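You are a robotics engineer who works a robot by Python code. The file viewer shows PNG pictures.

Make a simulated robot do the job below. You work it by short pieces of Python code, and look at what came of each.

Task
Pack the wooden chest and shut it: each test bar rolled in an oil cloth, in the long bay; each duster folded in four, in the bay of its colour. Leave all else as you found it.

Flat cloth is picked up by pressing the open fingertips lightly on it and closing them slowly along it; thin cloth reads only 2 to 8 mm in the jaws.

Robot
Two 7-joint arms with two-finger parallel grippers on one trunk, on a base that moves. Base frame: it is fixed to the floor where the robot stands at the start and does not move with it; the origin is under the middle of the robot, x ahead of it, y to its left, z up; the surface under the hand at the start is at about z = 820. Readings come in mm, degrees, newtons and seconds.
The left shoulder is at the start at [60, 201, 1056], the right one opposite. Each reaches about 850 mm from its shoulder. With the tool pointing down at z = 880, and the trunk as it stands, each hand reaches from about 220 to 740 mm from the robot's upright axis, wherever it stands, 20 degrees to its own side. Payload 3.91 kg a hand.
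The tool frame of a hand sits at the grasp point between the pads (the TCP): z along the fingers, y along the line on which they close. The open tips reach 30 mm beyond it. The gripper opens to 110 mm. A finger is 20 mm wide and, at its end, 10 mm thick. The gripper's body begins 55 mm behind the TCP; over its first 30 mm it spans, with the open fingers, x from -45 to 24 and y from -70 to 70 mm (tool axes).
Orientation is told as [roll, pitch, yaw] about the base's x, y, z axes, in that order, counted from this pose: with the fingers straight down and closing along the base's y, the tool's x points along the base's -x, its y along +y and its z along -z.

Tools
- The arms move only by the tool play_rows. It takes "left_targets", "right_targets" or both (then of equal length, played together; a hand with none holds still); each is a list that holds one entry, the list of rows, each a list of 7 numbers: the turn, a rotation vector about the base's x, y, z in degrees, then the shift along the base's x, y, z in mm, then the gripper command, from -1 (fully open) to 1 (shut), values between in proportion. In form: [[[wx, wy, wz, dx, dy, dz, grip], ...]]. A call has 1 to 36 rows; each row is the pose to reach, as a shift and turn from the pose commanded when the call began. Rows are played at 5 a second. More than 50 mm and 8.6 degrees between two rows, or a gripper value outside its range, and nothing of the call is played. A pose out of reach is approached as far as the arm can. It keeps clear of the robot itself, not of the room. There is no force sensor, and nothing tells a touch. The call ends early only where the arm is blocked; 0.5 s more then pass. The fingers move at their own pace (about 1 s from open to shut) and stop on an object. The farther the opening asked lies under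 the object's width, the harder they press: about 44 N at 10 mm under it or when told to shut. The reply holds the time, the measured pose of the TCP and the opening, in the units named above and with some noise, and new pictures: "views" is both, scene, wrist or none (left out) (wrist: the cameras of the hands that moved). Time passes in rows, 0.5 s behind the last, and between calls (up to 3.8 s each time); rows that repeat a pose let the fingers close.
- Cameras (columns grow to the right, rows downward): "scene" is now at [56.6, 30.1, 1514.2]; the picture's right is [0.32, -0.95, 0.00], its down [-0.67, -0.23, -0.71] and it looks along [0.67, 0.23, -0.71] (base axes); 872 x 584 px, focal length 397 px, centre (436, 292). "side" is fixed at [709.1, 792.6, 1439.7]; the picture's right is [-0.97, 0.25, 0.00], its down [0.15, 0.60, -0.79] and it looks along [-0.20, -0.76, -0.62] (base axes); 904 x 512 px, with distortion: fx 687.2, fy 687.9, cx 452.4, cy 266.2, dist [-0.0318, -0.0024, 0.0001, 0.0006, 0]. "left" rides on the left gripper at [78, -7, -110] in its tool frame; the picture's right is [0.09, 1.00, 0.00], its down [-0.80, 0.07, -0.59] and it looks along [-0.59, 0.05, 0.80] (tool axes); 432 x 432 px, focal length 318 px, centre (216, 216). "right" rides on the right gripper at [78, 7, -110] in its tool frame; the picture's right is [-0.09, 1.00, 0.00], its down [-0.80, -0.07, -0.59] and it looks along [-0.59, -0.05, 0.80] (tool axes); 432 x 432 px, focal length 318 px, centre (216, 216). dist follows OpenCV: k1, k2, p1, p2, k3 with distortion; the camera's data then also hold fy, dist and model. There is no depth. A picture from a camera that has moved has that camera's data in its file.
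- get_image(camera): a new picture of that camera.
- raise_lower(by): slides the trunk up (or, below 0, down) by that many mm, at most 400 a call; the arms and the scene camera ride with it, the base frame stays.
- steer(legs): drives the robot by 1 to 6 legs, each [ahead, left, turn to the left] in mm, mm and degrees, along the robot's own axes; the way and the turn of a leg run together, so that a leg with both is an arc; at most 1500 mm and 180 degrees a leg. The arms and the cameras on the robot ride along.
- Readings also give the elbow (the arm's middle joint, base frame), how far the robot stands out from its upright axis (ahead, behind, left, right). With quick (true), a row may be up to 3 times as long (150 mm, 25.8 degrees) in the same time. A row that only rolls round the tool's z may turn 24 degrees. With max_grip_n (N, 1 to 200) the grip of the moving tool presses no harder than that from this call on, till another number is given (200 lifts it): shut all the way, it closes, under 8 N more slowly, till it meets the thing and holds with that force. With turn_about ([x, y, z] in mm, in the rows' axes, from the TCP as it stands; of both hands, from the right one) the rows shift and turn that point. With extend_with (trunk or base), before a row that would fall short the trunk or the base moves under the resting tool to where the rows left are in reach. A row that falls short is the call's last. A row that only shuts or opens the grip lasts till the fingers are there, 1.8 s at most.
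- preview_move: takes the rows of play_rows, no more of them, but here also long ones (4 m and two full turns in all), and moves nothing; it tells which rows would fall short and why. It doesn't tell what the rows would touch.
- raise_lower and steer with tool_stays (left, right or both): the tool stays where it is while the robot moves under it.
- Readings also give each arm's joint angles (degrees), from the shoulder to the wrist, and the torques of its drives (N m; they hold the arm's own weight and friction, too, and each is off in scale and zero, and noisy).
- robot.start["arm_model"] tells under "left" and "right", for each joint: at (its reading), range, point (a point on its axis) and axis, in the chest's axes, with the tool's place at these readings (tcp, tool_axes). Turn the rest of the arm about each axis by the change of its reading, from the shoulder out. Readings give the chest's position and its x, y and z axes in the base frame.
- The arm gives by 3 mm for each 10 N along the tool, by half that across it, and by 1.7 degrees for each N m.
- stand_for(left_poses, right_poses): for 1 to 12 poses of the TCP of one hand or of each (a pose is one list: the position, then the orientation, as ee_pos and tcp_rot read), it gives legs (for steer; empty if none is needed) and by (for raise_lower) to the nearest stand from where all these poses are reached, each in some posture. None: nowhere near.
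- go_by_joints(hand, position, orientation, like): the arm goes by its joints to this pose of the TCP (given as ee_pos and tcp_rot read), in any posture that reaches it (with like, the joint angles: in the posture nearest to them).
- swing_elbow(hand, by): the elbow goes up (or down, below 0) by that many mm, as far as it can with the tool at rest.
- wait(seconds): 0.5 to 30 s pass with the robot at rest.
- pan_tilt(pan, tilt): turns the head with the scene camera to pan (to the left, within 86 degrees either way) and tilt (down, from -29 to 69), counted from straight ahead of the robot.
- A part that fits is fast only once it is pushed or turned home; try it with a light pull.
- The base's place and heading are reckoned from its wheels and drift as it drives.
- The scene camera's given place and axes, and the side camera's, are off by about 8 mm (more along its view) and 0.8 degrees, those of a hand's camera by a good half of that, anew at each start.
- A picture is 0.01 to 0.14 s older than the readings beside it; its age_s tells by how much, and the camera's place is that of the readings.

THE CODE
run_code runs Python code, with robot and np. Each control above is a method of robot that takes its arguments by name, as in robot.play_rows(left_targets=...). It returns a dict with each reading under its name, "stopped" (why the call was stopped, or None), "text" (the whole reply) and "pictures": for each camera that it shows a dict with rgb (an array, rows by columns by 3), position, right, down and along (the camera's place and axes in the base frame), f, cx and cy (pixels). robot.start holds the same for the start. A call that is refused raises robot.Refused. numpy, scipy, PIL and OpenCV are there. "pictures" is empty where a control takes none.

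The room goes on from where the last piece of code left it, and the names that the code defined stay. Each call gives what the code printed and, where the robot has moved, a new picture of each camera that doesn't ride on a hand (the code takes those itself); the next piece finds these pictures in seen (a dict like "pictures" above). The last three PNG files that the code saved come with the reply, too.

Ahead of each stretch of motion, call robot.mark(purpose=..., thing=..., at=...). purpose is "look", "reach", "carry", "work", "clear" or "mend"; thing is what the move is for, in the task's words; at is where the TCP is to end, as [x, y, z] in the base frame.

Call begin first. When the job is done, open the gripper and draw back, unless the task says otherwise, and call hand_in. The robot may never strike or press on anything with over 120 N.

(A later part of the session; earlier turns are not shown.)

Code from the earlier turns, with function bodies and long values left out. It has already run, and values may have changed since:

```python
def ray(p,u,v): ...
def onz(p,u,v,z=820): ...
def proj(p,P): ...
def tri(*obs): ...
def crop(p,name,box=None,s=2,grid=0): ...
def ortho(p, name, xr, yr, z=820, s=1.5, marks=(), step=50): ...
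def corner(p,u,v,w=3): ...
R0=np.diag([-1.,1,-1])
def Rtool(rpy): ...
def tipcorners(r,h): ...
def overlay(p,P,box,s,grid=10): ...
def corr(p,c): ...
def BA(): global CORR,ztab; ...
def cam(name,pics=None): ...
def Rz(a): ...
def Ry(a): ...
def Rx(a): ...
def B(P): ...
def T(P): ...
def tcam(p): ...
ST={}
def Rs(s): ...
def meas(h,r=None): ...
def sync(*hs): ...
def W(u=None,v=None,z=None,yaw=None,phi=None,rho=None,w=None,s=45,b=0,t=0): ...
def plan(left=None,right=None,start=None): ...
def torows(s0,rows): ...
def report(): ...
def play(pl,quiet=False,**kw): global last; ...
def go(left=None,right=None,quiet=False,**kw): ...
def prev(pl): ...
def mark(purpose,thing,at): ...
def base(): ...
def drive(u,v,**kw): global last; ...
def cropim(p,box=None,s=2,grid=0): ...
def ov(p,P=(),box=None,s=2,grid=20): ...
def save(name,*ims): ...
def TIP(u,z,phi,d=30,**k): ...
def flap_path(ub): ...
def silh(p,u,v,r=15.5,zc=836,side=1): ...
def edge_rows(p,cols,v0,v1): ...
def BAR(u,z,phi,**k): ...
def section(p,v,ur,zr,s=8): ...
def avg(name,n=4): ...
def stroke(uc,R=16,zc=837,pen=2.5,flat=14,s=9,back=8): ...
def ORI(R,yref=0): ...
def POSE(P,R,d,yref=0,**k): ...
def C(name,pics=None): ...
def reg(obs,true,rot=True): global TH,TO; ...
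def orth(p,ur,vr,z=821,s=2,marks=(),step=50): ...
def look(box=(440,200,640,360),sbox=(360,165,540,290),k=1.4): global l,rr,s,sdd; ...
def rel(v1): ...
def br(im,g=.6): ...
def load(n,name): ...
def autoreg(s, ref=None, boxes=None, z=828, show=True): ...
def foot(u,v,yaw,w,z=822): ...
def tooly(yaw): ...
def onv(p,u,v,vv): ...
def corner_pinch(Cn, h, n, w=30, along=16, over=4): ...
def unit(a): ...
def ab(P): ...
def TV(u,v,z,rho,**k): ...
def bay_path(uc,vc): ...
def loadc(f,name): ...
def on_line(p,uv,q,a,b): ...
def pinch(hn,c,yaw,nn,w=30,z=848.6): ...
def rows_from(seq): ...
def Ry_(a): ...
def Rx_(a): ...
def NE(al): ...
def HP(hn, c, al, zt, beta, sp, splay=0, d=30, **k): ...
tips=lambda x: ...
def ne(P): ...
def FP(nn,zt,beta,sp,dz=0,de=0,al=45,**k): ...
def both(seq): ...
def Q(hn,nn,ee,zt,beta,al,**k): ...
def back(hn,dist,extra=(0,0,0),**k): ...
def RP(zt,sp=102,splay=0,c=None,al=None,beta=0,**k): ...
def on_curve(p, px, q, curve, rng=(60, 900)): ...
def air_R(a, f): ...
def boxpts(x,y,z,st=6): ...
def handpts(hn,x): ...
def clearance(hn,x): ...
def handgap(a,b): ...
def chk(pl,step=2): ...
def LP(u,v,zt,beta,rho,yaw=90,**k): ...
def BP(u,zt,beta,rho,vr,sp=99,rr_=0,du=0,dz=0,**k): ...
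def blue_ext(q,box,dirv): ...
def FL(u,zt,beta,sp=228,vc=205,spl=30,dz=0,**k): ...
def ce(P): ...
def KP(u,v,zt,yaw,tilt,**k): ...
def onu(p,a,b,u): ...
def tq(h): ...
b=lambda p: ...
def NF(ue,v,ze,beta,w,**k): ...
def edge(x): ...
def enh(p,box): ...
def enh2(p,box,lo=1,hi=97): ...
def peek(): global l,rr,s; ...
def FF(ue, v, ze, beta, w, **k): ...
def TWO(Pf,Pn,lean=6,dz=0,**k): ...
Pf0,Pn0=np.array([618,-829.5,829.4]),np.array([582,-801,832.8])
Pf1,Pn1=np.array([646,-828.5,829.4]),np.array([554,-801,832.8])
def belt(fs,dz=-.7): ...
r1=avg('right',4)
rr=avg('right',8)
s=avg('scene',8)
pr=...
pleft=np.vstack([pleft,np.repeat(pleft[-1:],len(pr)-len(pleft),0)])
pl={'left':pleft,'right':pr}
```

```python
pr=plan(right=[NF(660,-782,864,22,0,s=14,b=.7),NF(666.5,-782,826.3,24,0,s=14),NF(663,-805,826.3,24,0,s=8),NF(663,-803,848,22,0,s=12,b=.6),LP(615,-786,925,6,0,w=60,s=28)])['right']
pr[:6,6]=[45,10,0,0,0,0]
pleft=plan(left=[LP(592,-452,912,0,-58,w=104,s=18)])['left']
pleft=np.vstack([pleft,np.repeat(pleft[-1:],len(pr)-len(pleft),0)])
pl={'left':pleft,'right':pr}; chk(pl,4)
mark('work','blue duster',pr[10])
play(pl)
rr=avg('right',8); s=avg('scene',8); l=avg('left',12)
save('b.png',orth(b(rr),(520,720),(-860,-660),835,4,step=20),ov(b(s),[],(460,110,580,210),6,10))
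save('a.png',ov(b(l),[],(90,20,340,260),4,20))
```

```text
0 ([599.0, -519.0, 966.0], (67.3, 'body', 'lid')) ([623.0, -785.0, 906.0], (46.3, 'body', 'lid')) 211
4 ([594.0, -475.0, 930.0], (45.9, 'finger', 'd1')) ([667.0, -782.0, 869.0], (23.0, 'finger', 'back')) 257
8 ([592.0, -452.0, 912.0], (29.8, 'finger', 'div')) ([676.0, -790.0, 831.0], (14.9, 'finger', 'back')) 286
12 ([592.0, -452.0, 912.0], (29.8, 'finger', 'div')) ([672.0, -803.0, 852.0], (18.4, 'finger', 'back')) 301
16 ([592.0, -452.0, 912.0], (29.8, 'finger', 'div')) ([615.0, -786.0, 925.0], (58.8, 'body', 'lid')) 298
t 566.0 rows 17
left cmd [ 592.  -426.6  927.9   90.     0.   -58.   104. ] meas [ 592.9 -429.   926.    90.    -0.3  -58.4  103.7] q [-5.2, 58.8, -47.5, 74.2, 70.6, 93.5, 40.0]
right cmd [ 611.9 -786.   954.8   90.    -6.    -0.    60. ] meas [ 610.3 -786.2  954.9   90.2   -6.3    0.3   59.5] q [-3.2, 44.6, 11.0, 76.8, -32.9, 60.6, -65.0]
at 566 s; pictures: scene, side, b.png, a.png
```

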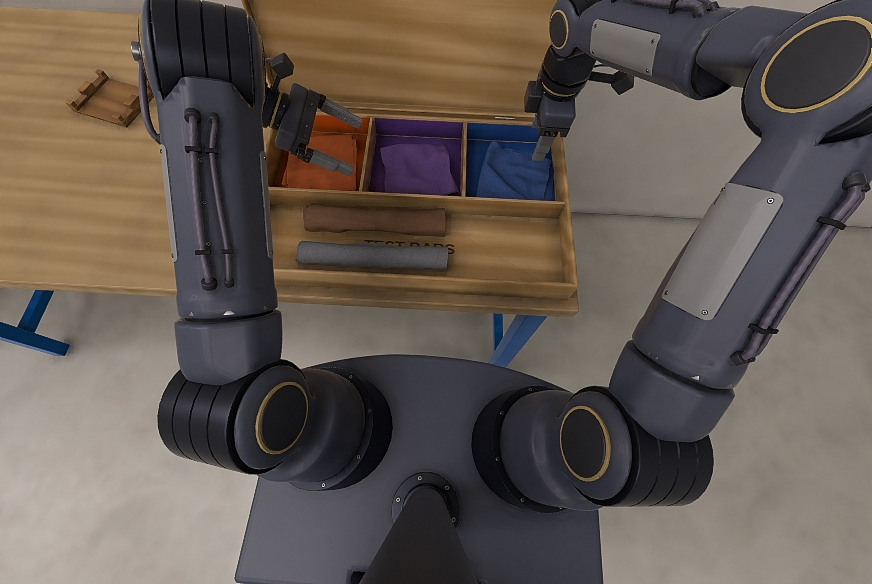

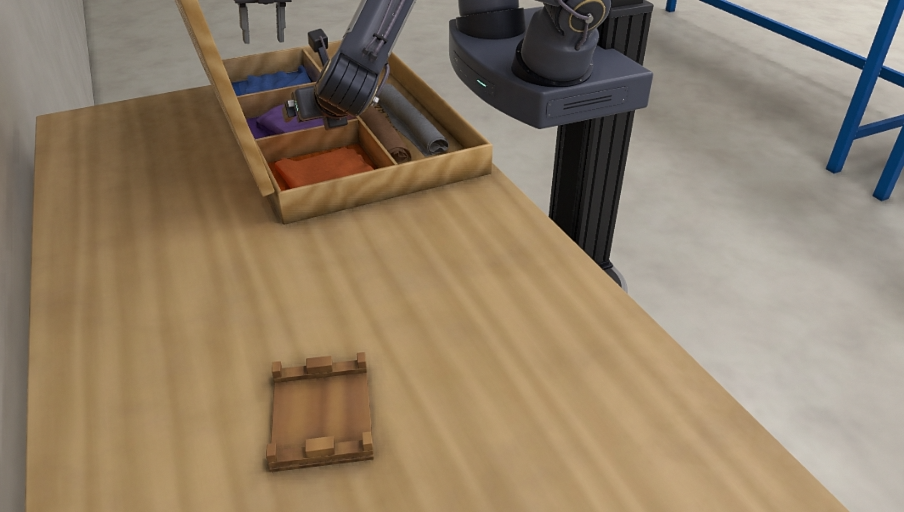

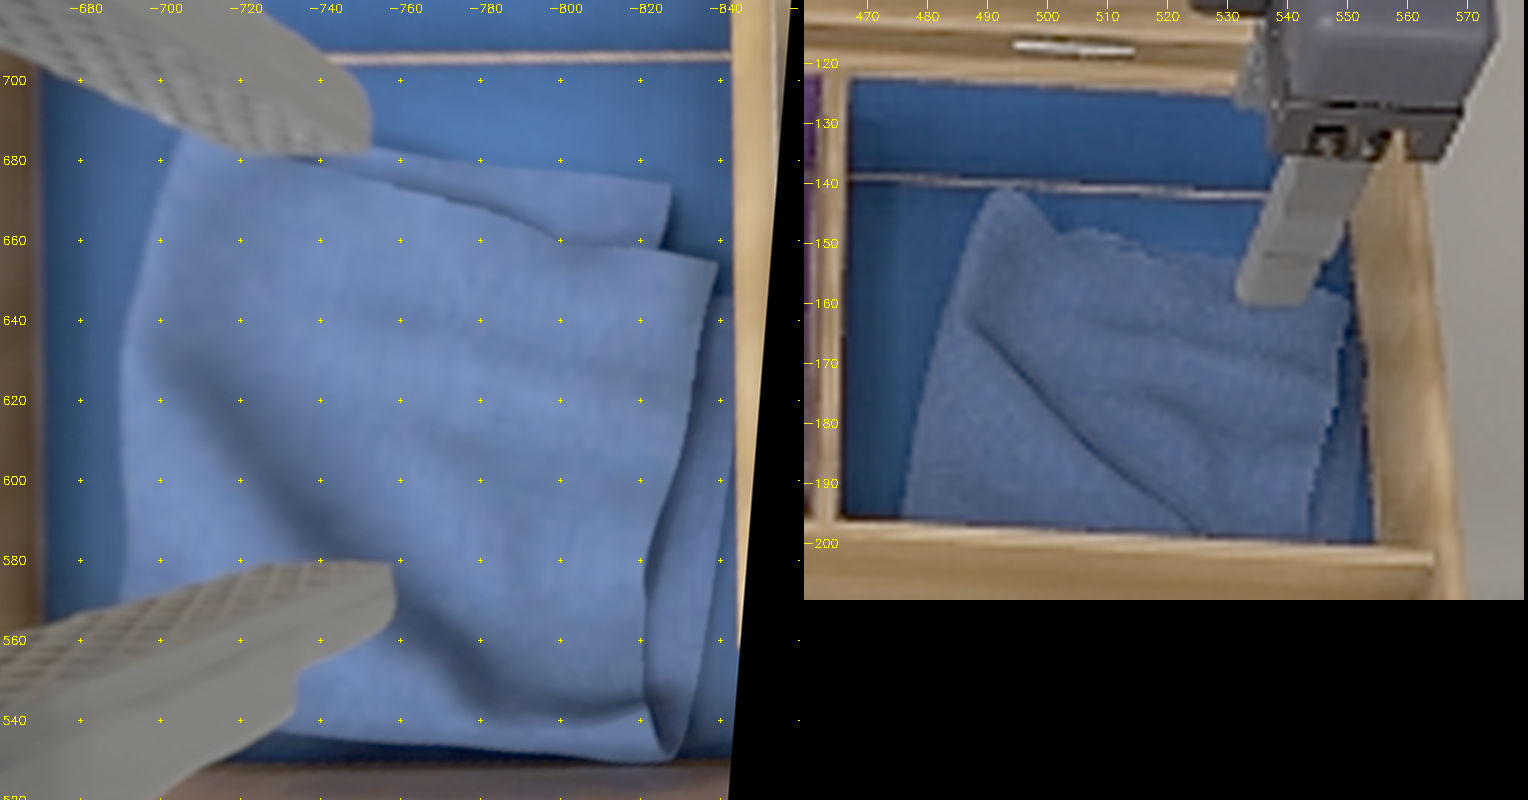

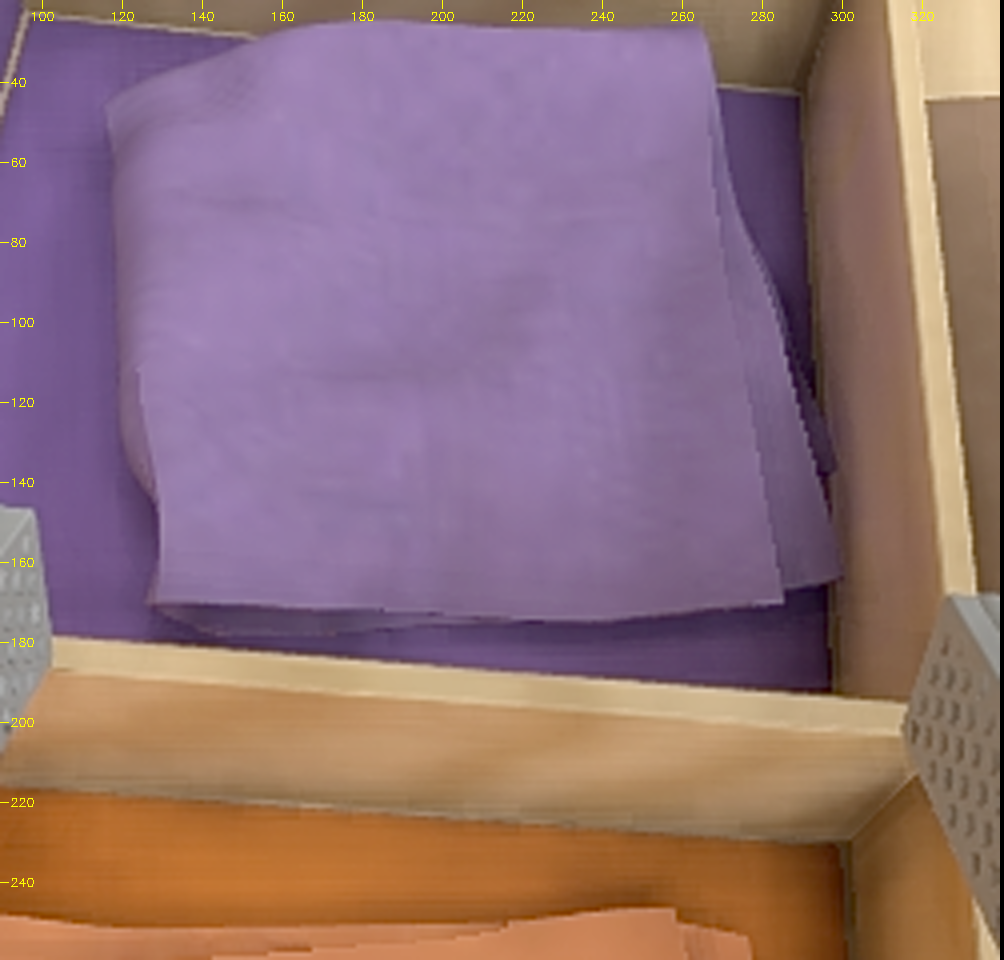

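```python
l=avg('left',24)
for px,z in [((285,169),836),((299,164),833),((298,137),830),((127,169),846),((147,177),830),((116,46),835),((265,27),843)]: print(px,onz(l,*px,z).round())
def enh3(p,box,lo=1,hi=99,g=.8):
    im=p['rgb'].astype(float).sum(2); x0,y0,x1,y1=box; a_,b_=np.percentile(im[y0:y1,x0:x1],[lo,hi]); o=np.clip((im-a_)/(b_-a_),0,1)**g*255
    return dict(p,rgb=np.repeat(o[...,None],3,2).astype(np.uint8))
save('a.png',ov(enh3(l,(240,50,298,180)),[],(230,15,320,190),6,10),ov(enh3(l,(120,120,290,180)),[],(110,100,300,195),5,10))
from scipy.ndimage import gaussian_filter as gf
im=l['rgb'].astype(float).sum(2); hp=np.clip((gf(im,1.5)-gf(im,14))*7+128,0,255).astype(np.uint8)
save('b.png',ov(dict(l,rgb=np.repeat(hp[...,None],3,2)),[],(100,10,320,200),4.5,20))
```

```text
(285, 169) [ 534. -504.  836.]
(299, 164) [ 522. -512.  833.]
(298, 137) [ 521. -540.  830.]
(127, 169) [ 650. -487.  846.]
(147, 177) [ 638. -491.  830.]
(116, 46) [ 681. -614.  835.]
(265, 27) [ 551. -648.  843.]
at 566 s; pictures: a.png, b.png
```

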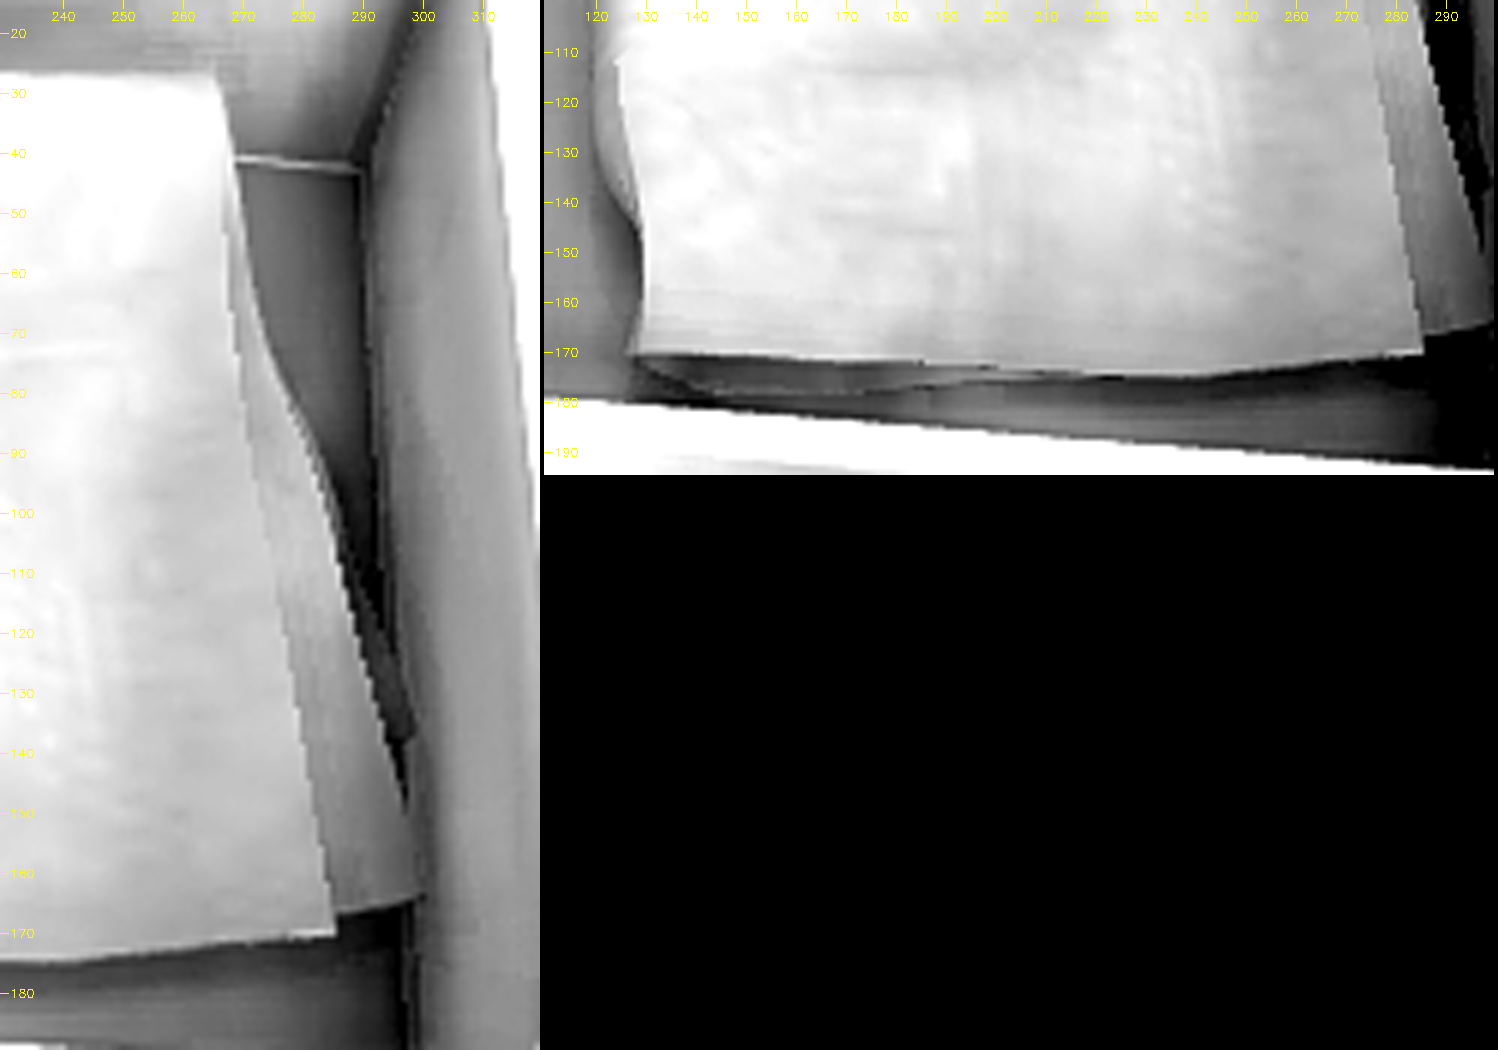

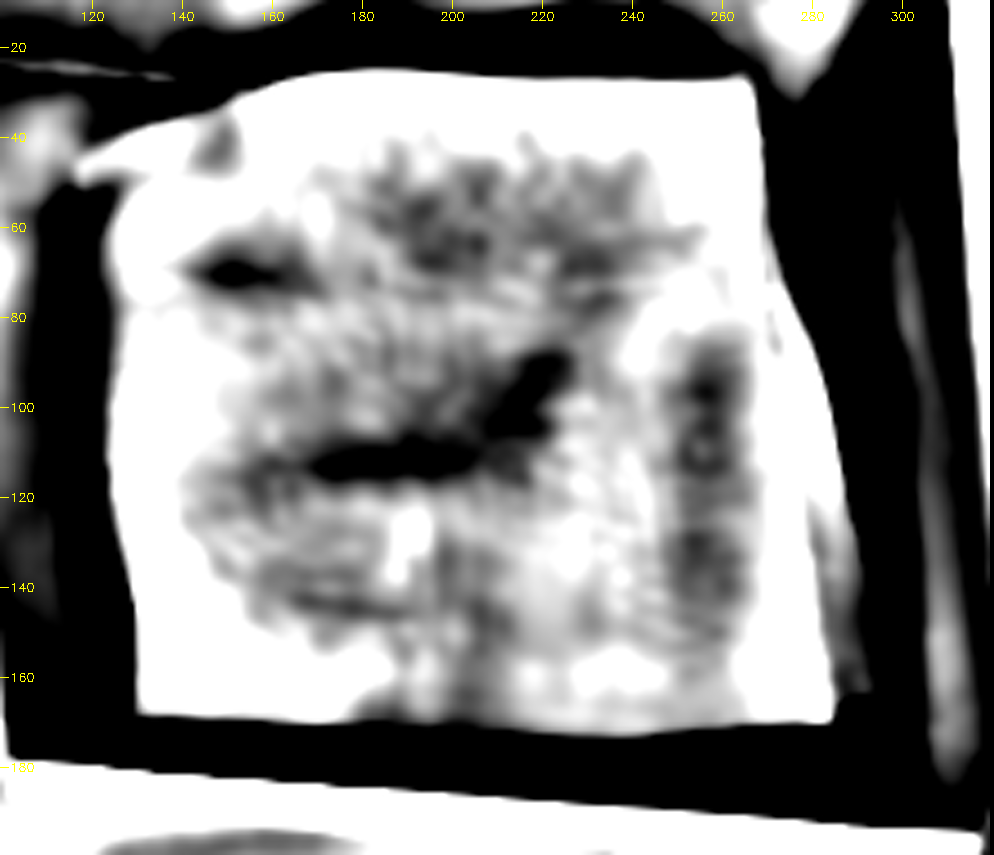

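```python
mark('look','lid of the chest',ST['right'])
last=robot.pan_tilt(pan=4,tilt=36)
s=avg('scene',10); sdd=avg('side',6)
save('a.png',ov(s,[],(220,60,660,420),2.6,20))
print(s['position'],s['along'])
```

```text
[  98.7 -620.8 1520.9] [ 0.8  0.  -0.6]
at 567 s; pictures: scene, side, a.png
```

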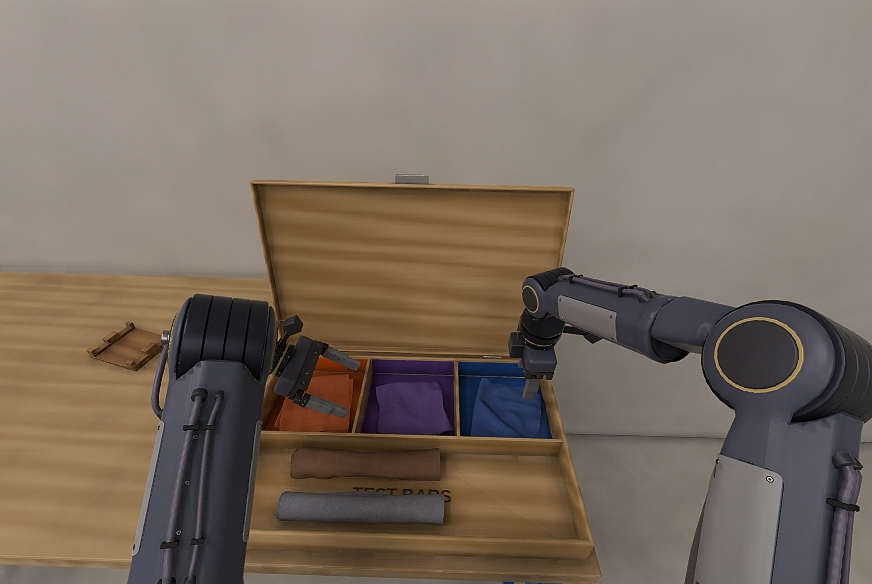

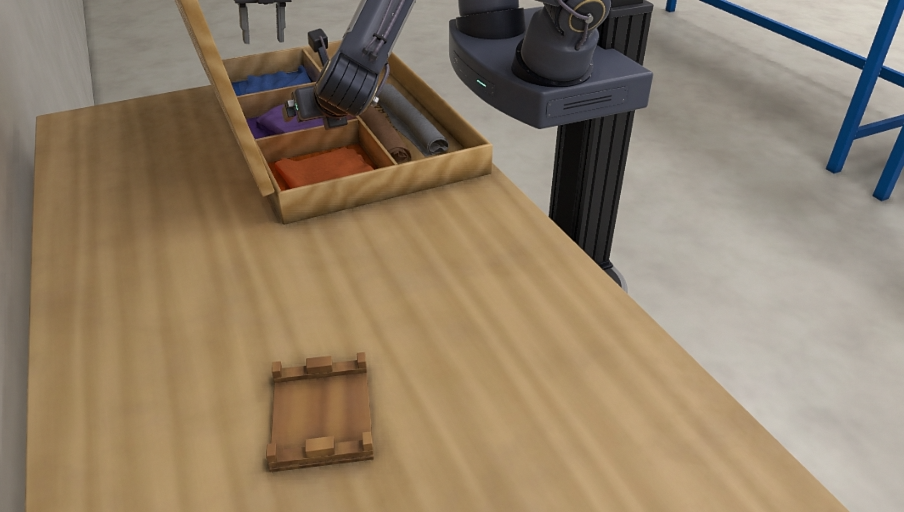

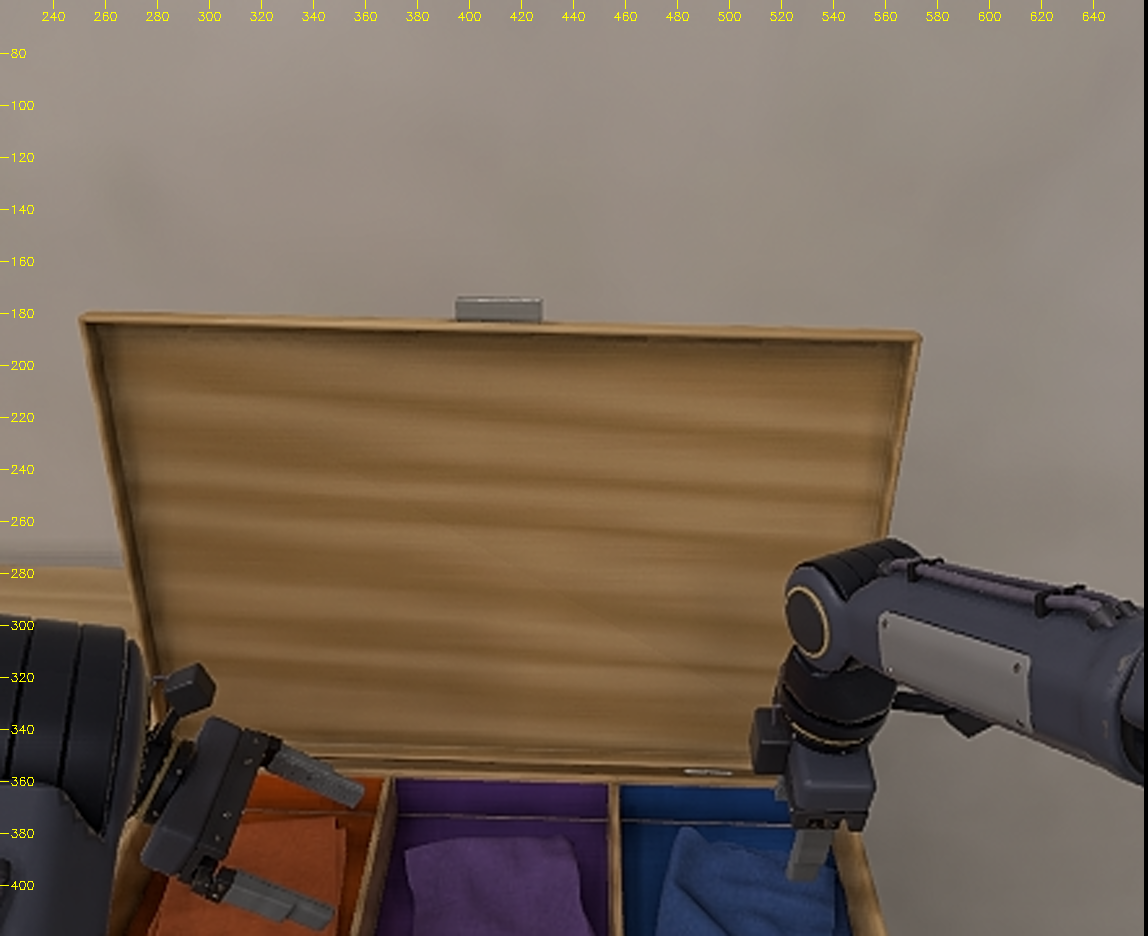

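```python
s=avg('scene',24); sdd=avg('side',16)
save('a.png',ov(s,[],(385,165,440,200),14,5),ov(s,[],(240,170,285,205),14,5))
save('b.png',ov(sdd,[],(160,0,310,230),4.2,10),ov(s,[],(460,340,530,370),10,5))
for px in [(251,182),(252.5,179.5),(574,190),(573,187)]:
    print(px,[onv(s,*px,v).round(1).tolist() for v in((-268,) if px[0]<400 else (-854,))])
for px in [(492,356.5),(462,361.5),(370,358)]: print(px,onz(s,*px,877).round(1))
print([proj(s,[[341,-269,875.4],[519.3,-463,875.4],[520.5,-656.5,875.4],[701,-464,875.4],[703,-656,875.4],[341,-855,875.4]]).round(1)])
```

```text
(251, 182) [[781.1, -268.0, 1243.5]]
(252.5, 179.5) [[788.9, -268.0, 1245.2]]
(574, 190) [[795.4, -854.0, 1239.3]]
(573, 187) [[804.7, -854.0, 1241.2]]
(492, 356.5) [ 722.8 -735.4  877. ]
(462, 361.5) [ 704.6 -668.2  877. ]
(370, 358) [ 705.6 -465.5  877. ]
[array([[197.1, 534.7],
       [351.9, 433.1],
       [457.6, 436.5],
       [369. , 360. ],
       [456.4, 362.4],
       [595.3, 551.6]])]
at 567 s; pictures: a.png, b.png
```

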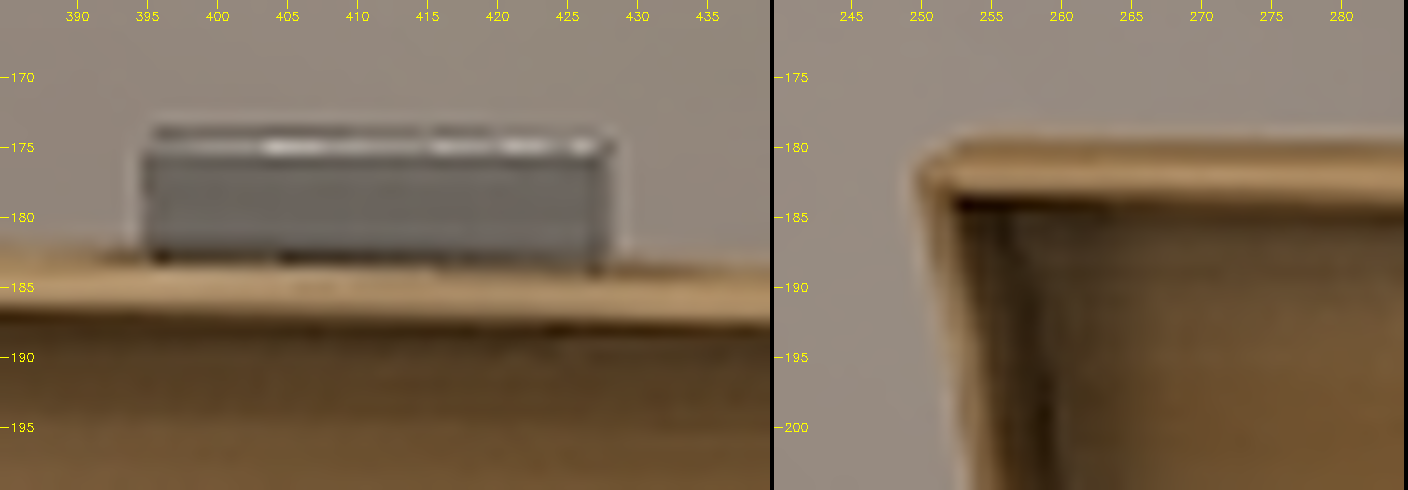

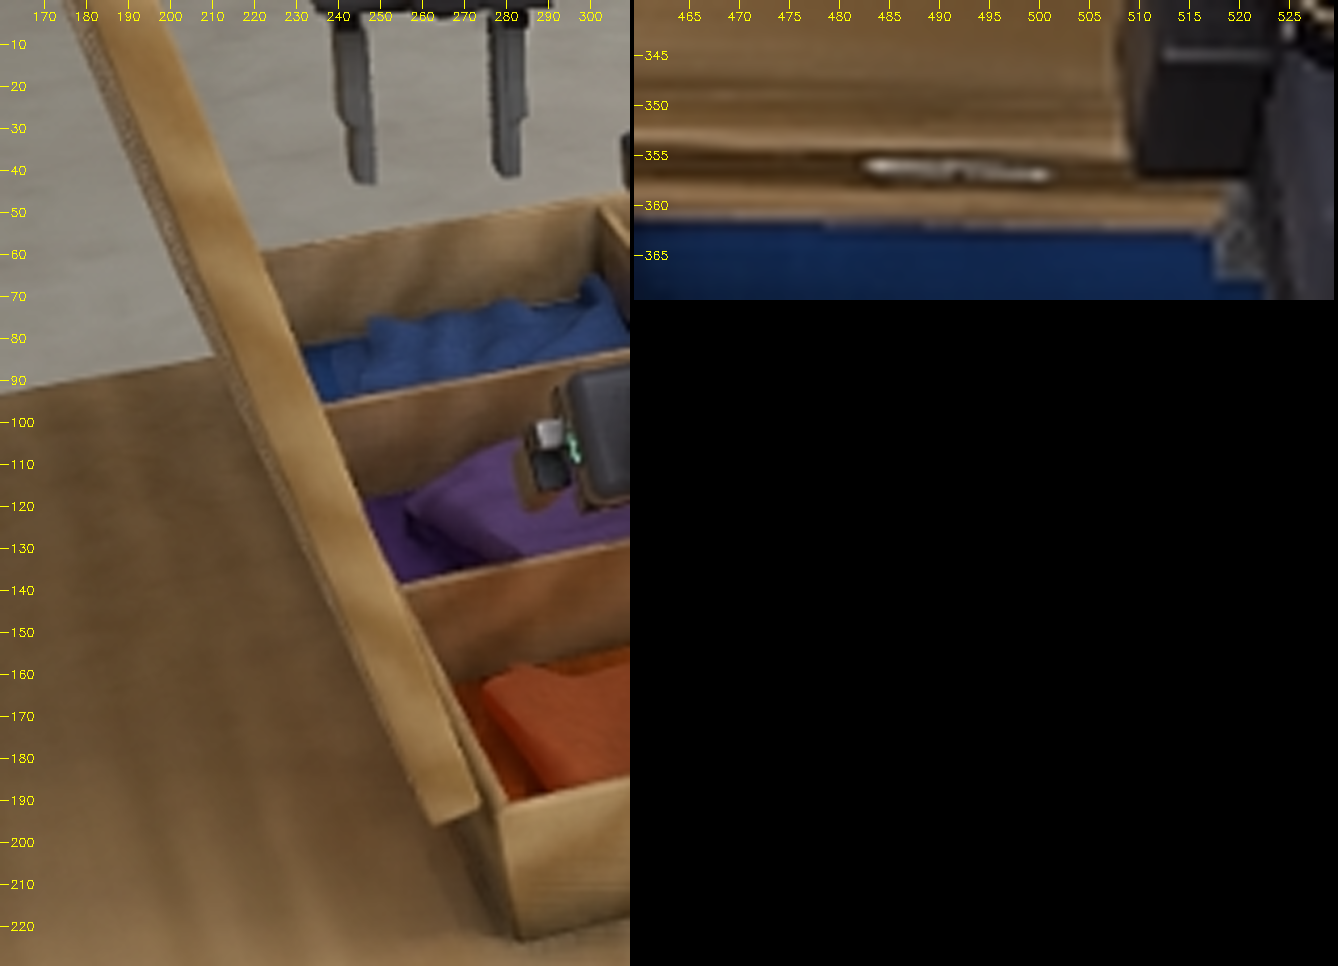

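```python
save('a.png',ov(s,[],(540,500,610,570),9,10),ov(s,[],(340,350,470,450),6,10))
for px in [(273.5,190.5),(263,196),(196,0),(179,0),(234,95),(221,97),(280,191),(283.5,223),(491.5,144)]: print(px,onv(sdd,*px,-268).round(1))
for px in [(592,541),(400,535),(260,531),(352,432.5),(457,436)]: print(px,onz(s,*px,875.4).round(1))
```

```text
(273.5, 190.5) [ 715.1 -268.   883.9]
(263, 196) [ 732.  -268.   878.5]
(196, 0) [ 766.1 -268.  1173.3]
(179, 0) [ 785.9 -268.  1176. ]
(234, 95) [ 743.9 -268.  1043.4]
(221, 97) [ 761.2 -268.  1043.8]
(280, 191) [ 705.7 -268.   880.5]
(283.5, 223) [ 709.1 -268.   822.6]
(491.5, 144) [ 345.5 -268.   880.5]
(592, 541) [ 354.9 -854.1  875.4]
(400, 535) [ 352.1 -568.9  875.4]
(260, 531) [ 349.6 -359.5  875.4]
(352, 432.5) [ 520.6 -462.9  875.4]
(457, 436) [ 521.5 -655.5  875.4]
at 567 s; pictures: a.png
```

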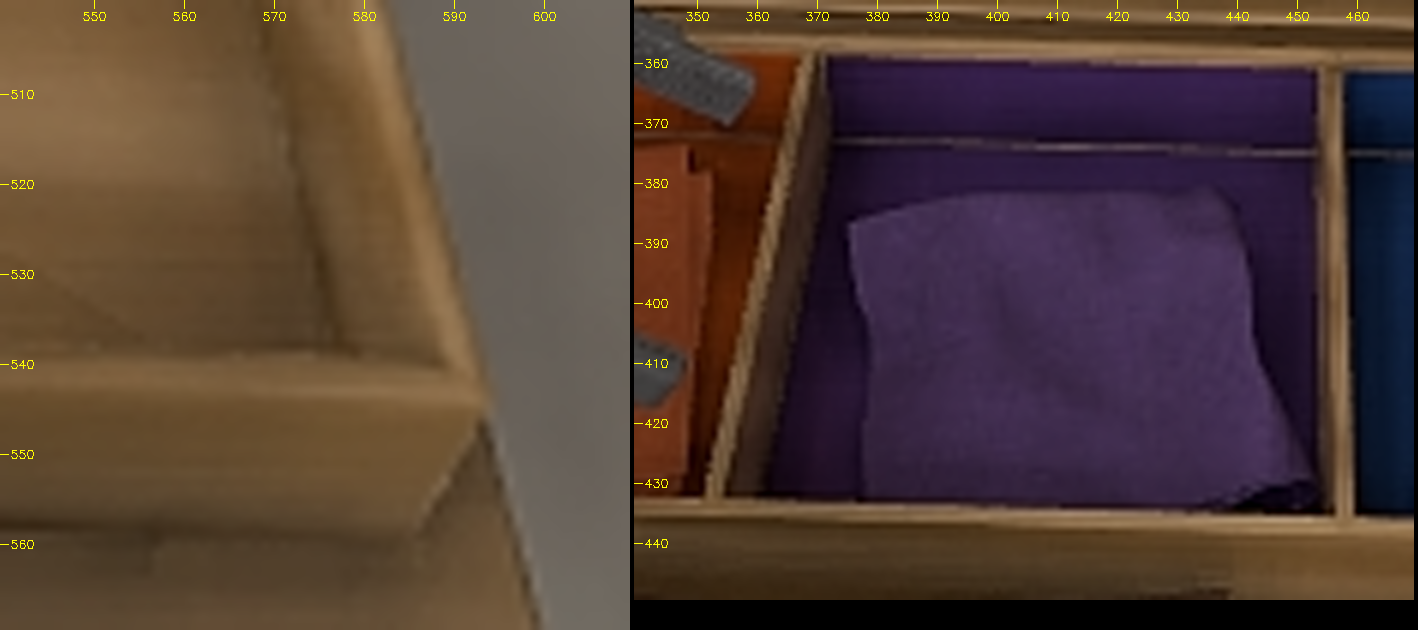

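```python
HG=np.array([718.,877.]); RT,NT,VT=385.,12.,-562.
def tabp(th,r=None,n=None):
    t=np.radians(th); r=RT if r is None else r; n=NT if n is None else n
    return np.array([HG[0]-r*np.cos(t)+n*np.sin(t),VT,HG[1]+r*np.sin(t)+n*np.cos(t)])
def TP(P,p,d=23.5,**k): return POSE(P,Ry_(-(90-p))@Rz(180)@R0,d,180,**k)
print(tabp(100),tabp(0), proj(s,[tabp(100,388,12),tabp(100,371.5,0),tabp(100,371.5,18)]).round(1), onu(s,411.5,175,797).round(1))
pit=lambda th: np.interp(th,[0,30,60,100],[78,68,52,32])
P0=tabp(100); d0=np.array([np.cos(np.radians(32)),0,-np.sin(np.radians(32))])
wl=[LP(560,-460,1010,10,-48,yaw=105,w=100,s=42,b=.9),LP(600,-520,1230,42,-16,yaw=152,w=92,s=46,b=.9),TP(P0-80*d0,32,w=88,s=36)]
wr=[LP(585,-815,985,4,0,yaw=82,w=70,s=30,b=.9),LP(450,-960,1030,0,0,yaw=55,w=90,s=40,b=.9),LP(370,-1020,1030,0,0,yaw=40,w=100,s=30)]
pl=plan(left=wl,right=wr); chk(pl,3); prev(pl)
arc=plan(left=[TP(P0,32)]+[TP(tabp(th),pit(th)) for th in range(95,-1,-5)],start={'left':pl['left'][-1]})
full={'left':np.vstack([pl['left'],arc['left']]),'right':np.vstack([pl['right'],np.repeat(pl['right'][-1:],len(arc['left']),0)])}
prev(full)
print(robot.start['arm_model']['left'])
```

```text
[ 796.7 -562.  1254.1] [ 333. -562.  889.] [[413.8 175.8]
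 [413.3 186.5]
 [414.1 184.4]] [ 797.  -558.  1258.5]
0 ([580.0, -455.0, 950.0], (66.9, 'finger', 'd1')) ([603.0, -797.0, 948.0], (71.3, 'body', 'lid')) 299
3 ([568.0, -472.0, 1051.0], (114.0, 'finger', 'lid')) ([559.0, -843.0, 994.0], (115.6, 'finger', 'div')) 297
6 ([585.0, -497.0, 1142.0], (122.1, 'finger', 'lid')) ([503.0, -903.0, 1012.0], (137.2, 'finger', 'right')) 316
9 ([614.0, -520.0, 1218.0], (120.3, 'finger', 'lid')) ([451.0, -955.0, 1026.0], (163.1, 'finger', 'right')) 350
12 ([669.0, -541.0, 1262.0], (97.2, 'finger', 'lid')) ([409.0, -991.0, 1030.0], (179.6, 'finger', 'right')) 376
15 ([734.0, -562.0, 1293.0], (409.7, 'finger', 'back')) ([370.0, -1020.0, 1030.0], (192.5, 'finger', 'front')) 399
every row is in reach
left hand would fall short: row 31, 32, 33, 34, 35, 36 (row 31: the arm would meet the other arm; short by 25.0 mm and 1.0 degrees; another posture of the arm reaches the last pose; with extend_with the robot looks for a place from which the rows are in reach)
{'at': [15.39, 11.74, -2.72, 87.78, -19.16, 74.86, -13.88], 'range': [[-129.0, 129.0], [-84.0, 118.0], [-147.0, 147.0], [2.0, 152.0], [-164.0, 164.0], [-115.0, 115.0], [-172.0, 172.0]], 'point': [[58.5, 145.5, -150.7], [58.3, 200.5, 0.5], [78.0, 239.6, 91.9], [124.1, 330.9, 305.3], [217.7, 354.0, 279.5], [416.6, 403.2, 224.6], [416.8, 403.3, 154.6]], 'axis': [[-0.0016, 0.3421, 0.9397], [-0.2648, 0.906, -0.3303], [-0.1947, -0.3857, -0.9019], [-0.3092, 0.8967, -0.3167], [-0.9377, -0.2319, 0.2588], [-0.24, 0.9708, 0.0003], [-0.0023, -0.0008, 1.0]], 'slides': [False, False, False, False, False, False, False], 'tcp': [417.1, 403.4, 19.6], 'tool_axes': [[-1.0, -0.0001, -0.0023], [-0.0001, 1.0, 0.0009], [0.0023, 0.0008, -1.0]]}
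at 567 s; pictures: scene, side
```

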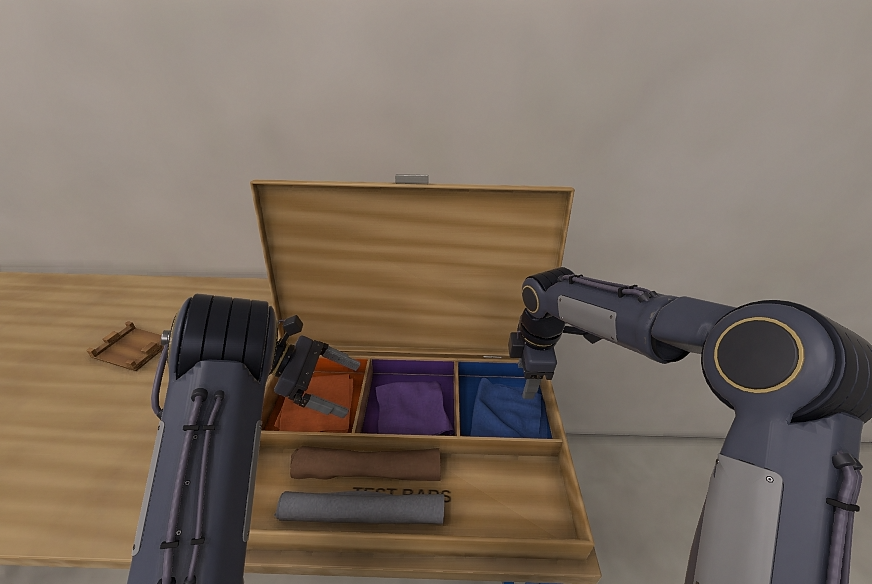

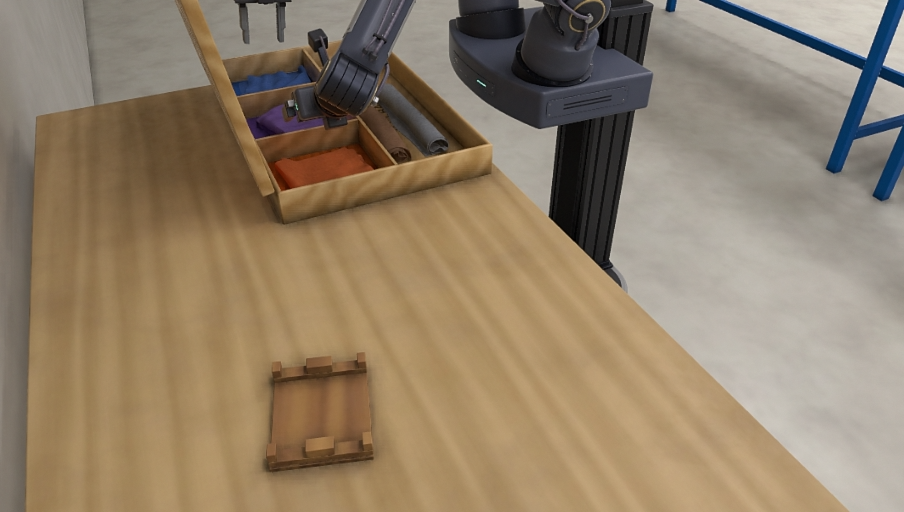

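```python
def test(prof,wr_,yaw=180):
    pit_=lambda th: np.interp(th,[0,30,60,100],prof)
    d0=np.array([np.cos(np.radians(prof[-1])),0,-np.sin(np.radians(prof[-1]))])
    wl=[LP(560,-460,1010,10,-48,yaw=105,w=100,s=42,b=.9),LP(600,-520,1230,42,-16,yaw=152,w=92,s=46,b=.9),TP(tabp(100)-80*d0,prof[-1],w=88,s=36)]
    pl=plan(left=wl,right=wr_)
    arc=plan(left=[TP(tabp(100),prof[-1])]+[TP(tabp(th),pit_(th)) for th in range(95,-1,-5)],start={'left':pl['left'][-1]})
    full={'left':np.vstack([pl['left'],arc['left']]),'right':np.vstack([pl['right'],np.repeat(pl['right'][-1:],len(arc['left']),0)])}
    print(prof,end=' '); prev(full)
for prof in ([90,85,65,35],[88,78,58,35],[96,92,70,38]): test(prof,wr)
wr2=wr[:2]+[LP(380,-1150,1030,0,0,yaw=20,w=100,s=30)]
test([88,78,58,35],wr2)
print(last['text'][:1500])
```

```text
[90, 85, 65, 35] left hand would fall short: row 17 (row 17: joint 7 at its end (1 is at the shoulder); short by 29.0 mm and 0.0 degrees; another posture of the arm reaches the last pose; with extend_with the robot looks for a place from which the rows are in reach)
[88, 78, 58, 35] left hand would fall short: row 17, 33, 34, 35, 36 (row 17: joint 7 at its end (1 is at the shoulder); short by 29.0 mm and 0.0 degrees; another posture of the arm reaches the last pose; with extend_with the robot looks for a place from which the rows are in reach)
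[96, 92, 70, 38] left hand would fall short: row 15, 16, 17, 18, 19 (row 15: joint 7 at its end (1 is at the shoulder); short by 3.0 mm and 1.0 degrees; another posture of the arm reaches the last pose; with extend_with the robot looks for a place from which the rows are in reach)
[88, 78, 58, 35] left hand would fall short: row 18, 34, 35, 36 (row 18: joint 7 at its end (1 is at the shoulder); short by 29.0 mm and 0.0 degrees; another posture of the arm reaches the last pose; with extend_with the robot looks for a place from which the rows are in reach)
clock: 567.4
left_ee_pos: [657.7, -308.1, 926.1]
left_tcp_rot: [-0.3, 58.4, 99.9]
left_width: 103.7
left_joint angles: [-5.2, 58.8, -47.5, 74.2, 70.6, 93.5, 40.0]
left_joint torques: [-5.76, -16.15, -2.06, -3.81, 0.49, 0.79, 0.07]
left_elbow: [449.3, -309.5, 1228.6]
right_ee_pos: [736.4, -657.1, 954.8]
right_tcp_rot: [-6.3, -0.3, 100.1]
right_width: 59.5
right_joint angles: [-3.2, 44.6, 11.0, 76.8, -32.9, 60.6, -65.0]
right_joint torques: [-6.17, -15.8, 3.4, -4.94, -0.05, -0.02, -0.01]
right_elbow: [473.9, -824.4, 1284.5]
trunk travel left (down, up): [-499.0, 91.0]
robot x, y, heading: [139.2, -596.0, 8.4]
stands out: [632.0, 287.0, 444.0, 344.0]
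chest position: [142.9, -596.4, 1053.8]
chest axes: [[0.9891, 0.1472, -0.0027], [-0.1472, 0.9891, -0.0002], [0.0026, 0.0006, 1.0]]
head pan, tilt: [4.0, 36.0]
at 567 s; pictures: scene, side
```

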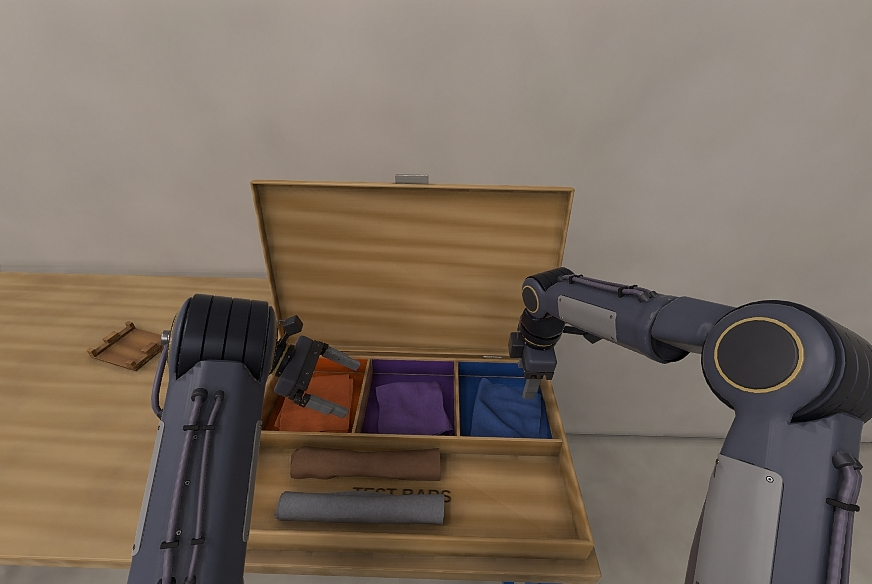

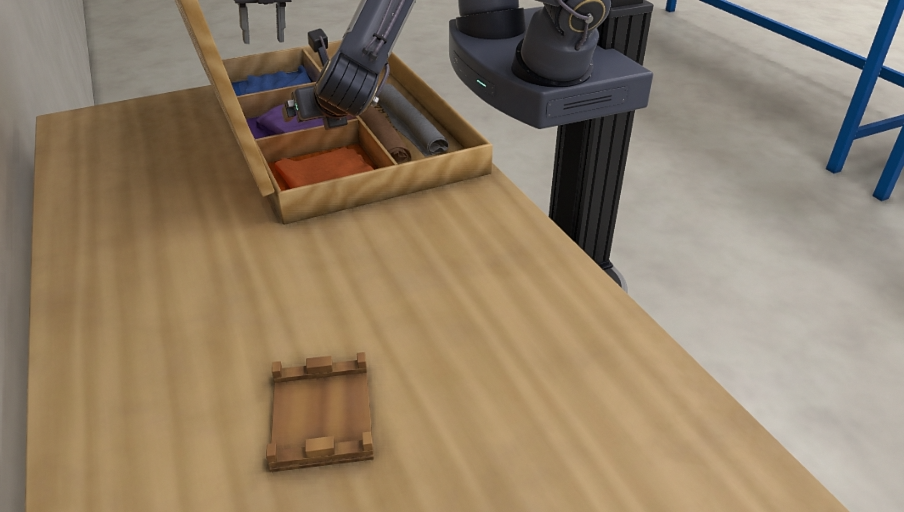

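```python
def TP(P,p,d=23.5,yaw=180,**k): return POSE(P,Ry_(-(90-p))@Rz(yaw)@R0,d,yaw,**k)
def test(prof,wr_,yaw=180):
    pit_=lambda th: np.interp(th,[0,30,60,100],prof)
    d0=np.array([np.cos(np.radians(prof[-1])),0,-np.sin(np.radians(prof[-1]))])
    if yaw==180: wl=[LP(560,-460,1010,10,-48,yaw=105,w=100,s=42,b=.9),LP(600,-520,1230,42,-16,yaw=152,w=92,s=46,b=.9)]
    else: wl=[LP(565,-460,1010,8,-46,yaw=72,w=100,s=42,b=.9),LP(610,-520,1220,40,-16,yaw=24,w=92,s=46,b=.9)]
    wl+=[TP(tabp(100)-80*d0,prof[-1],yaw=yaw,w=88,s=36)]
    pl=plan(left=wl,right=wr_)
    arc=plan(left=[TP(tabp(100),prof[-1],yaw=yaw)]+[TP(tabp(th),pit_(th),yaw=yaw) for th in range(95,-1,-5)],start={'left':pl['left'][-1]})
    full={'left':np.vstack([pl['left'],arc['left']]),'right':np.vstack([pl['right'],np.repeat(pl['right'][-1:],len(arc['left']),0)])}
    print(yaw,prof,end=' '); prev(full)
for prof in ([90,85,62,32],[90,85,55,22]): test(prof,wr)
for prof in ([90,85,65,35],[96,90,68,38],[84,80,62,35],[90,85,62,28]): test(prof,wr,0)
```

```text
180 [90, 85, 62, 32] every row is in reach
180 [90, 85, 55, 22] every row is in reach
0 [90, 85, 65, 35] every row is in reach
0 [96, 90, 68, 38] every row is in reach
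0 [84, 80, 62, 35] every row is in reach
0 [90, 85, 62, 28] every row is in reach
at 567 s; pictures: scene, side
```

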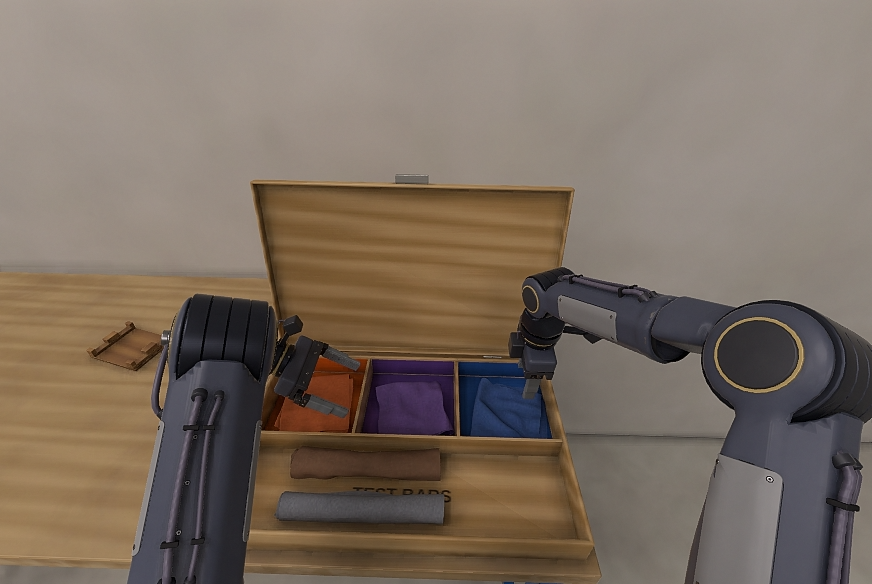

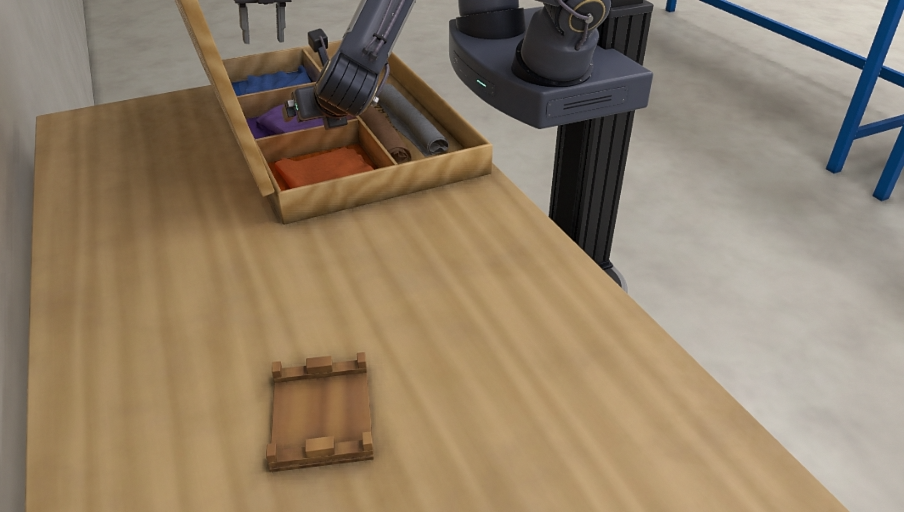

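```python
report()
print(wr)
```

```text
left cmd [ 592.  -426.6  927.9   90.     0.   -58.   104. ] meas [ 592.9 -429.   926.1   90.    -0.3  -58.4  103.7] q [-5.2, 58.8, -47.5, 74.2, 70.6, 93.5, 40.0]
right cmd [ 611.9 -786.   954.8   90.    -6.    -0.    60. ] meas [ 610.3 -786.3  954.8   90.2   -6.3    0.3   59.5] q [-3.2, 44.6, 11.0, 76.8, -32.9, 60.6, -65.0]
[{'x': [np.float64(582.9073057876763), np.float64(-815.0), np.float64(1014.9269215077948), np.float64(82.0), np.float64(-3.999999999999993), np.float64(-0.0), 70], 's': 30, 'b': 0.9, 't': 0}, {'x': [np.float64(450.0), np.float64(-960.0), np.float64(1060.0), np.float64(55.0), np.float64(0.0), np.float64(-0.0), 90], 's': 40, 'b': 0.9, 't': 0}, {'x': [np.float64(370.0), np.float64(-1020.0), np.float64(1060.0), np.float64(40.0), np.float64(0.0), np.float64(-0.0), 100], 's': 30, 'b': 0, 't': 0}]
at 567 s; pictures: none, as the robot has not moved
```

```python
ps=avg('scene',4); pd=avg('side',4)
save('a.png',ov(ps,[tabp(100)],None,1,50) if False else b(ps['rgb']) if False else ps['rgb'])
save('b.png',pd['rgb'])
save('c.png',ov(ps,[tabp(100),tabp(100)+[0,30,0],tabp(100)-[0,30,0]],(370,150,460,210),8,10))
print(proj(ps,[tabp(100)]),proj(pd,[tabp(100),tabp(0)]))
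```

```text
[[413.8 177.5]] [[ 135.5 -108.2]
 [ 430.5   74.9]]
at 567 s; pictures: a.png, b.png, c.png
```

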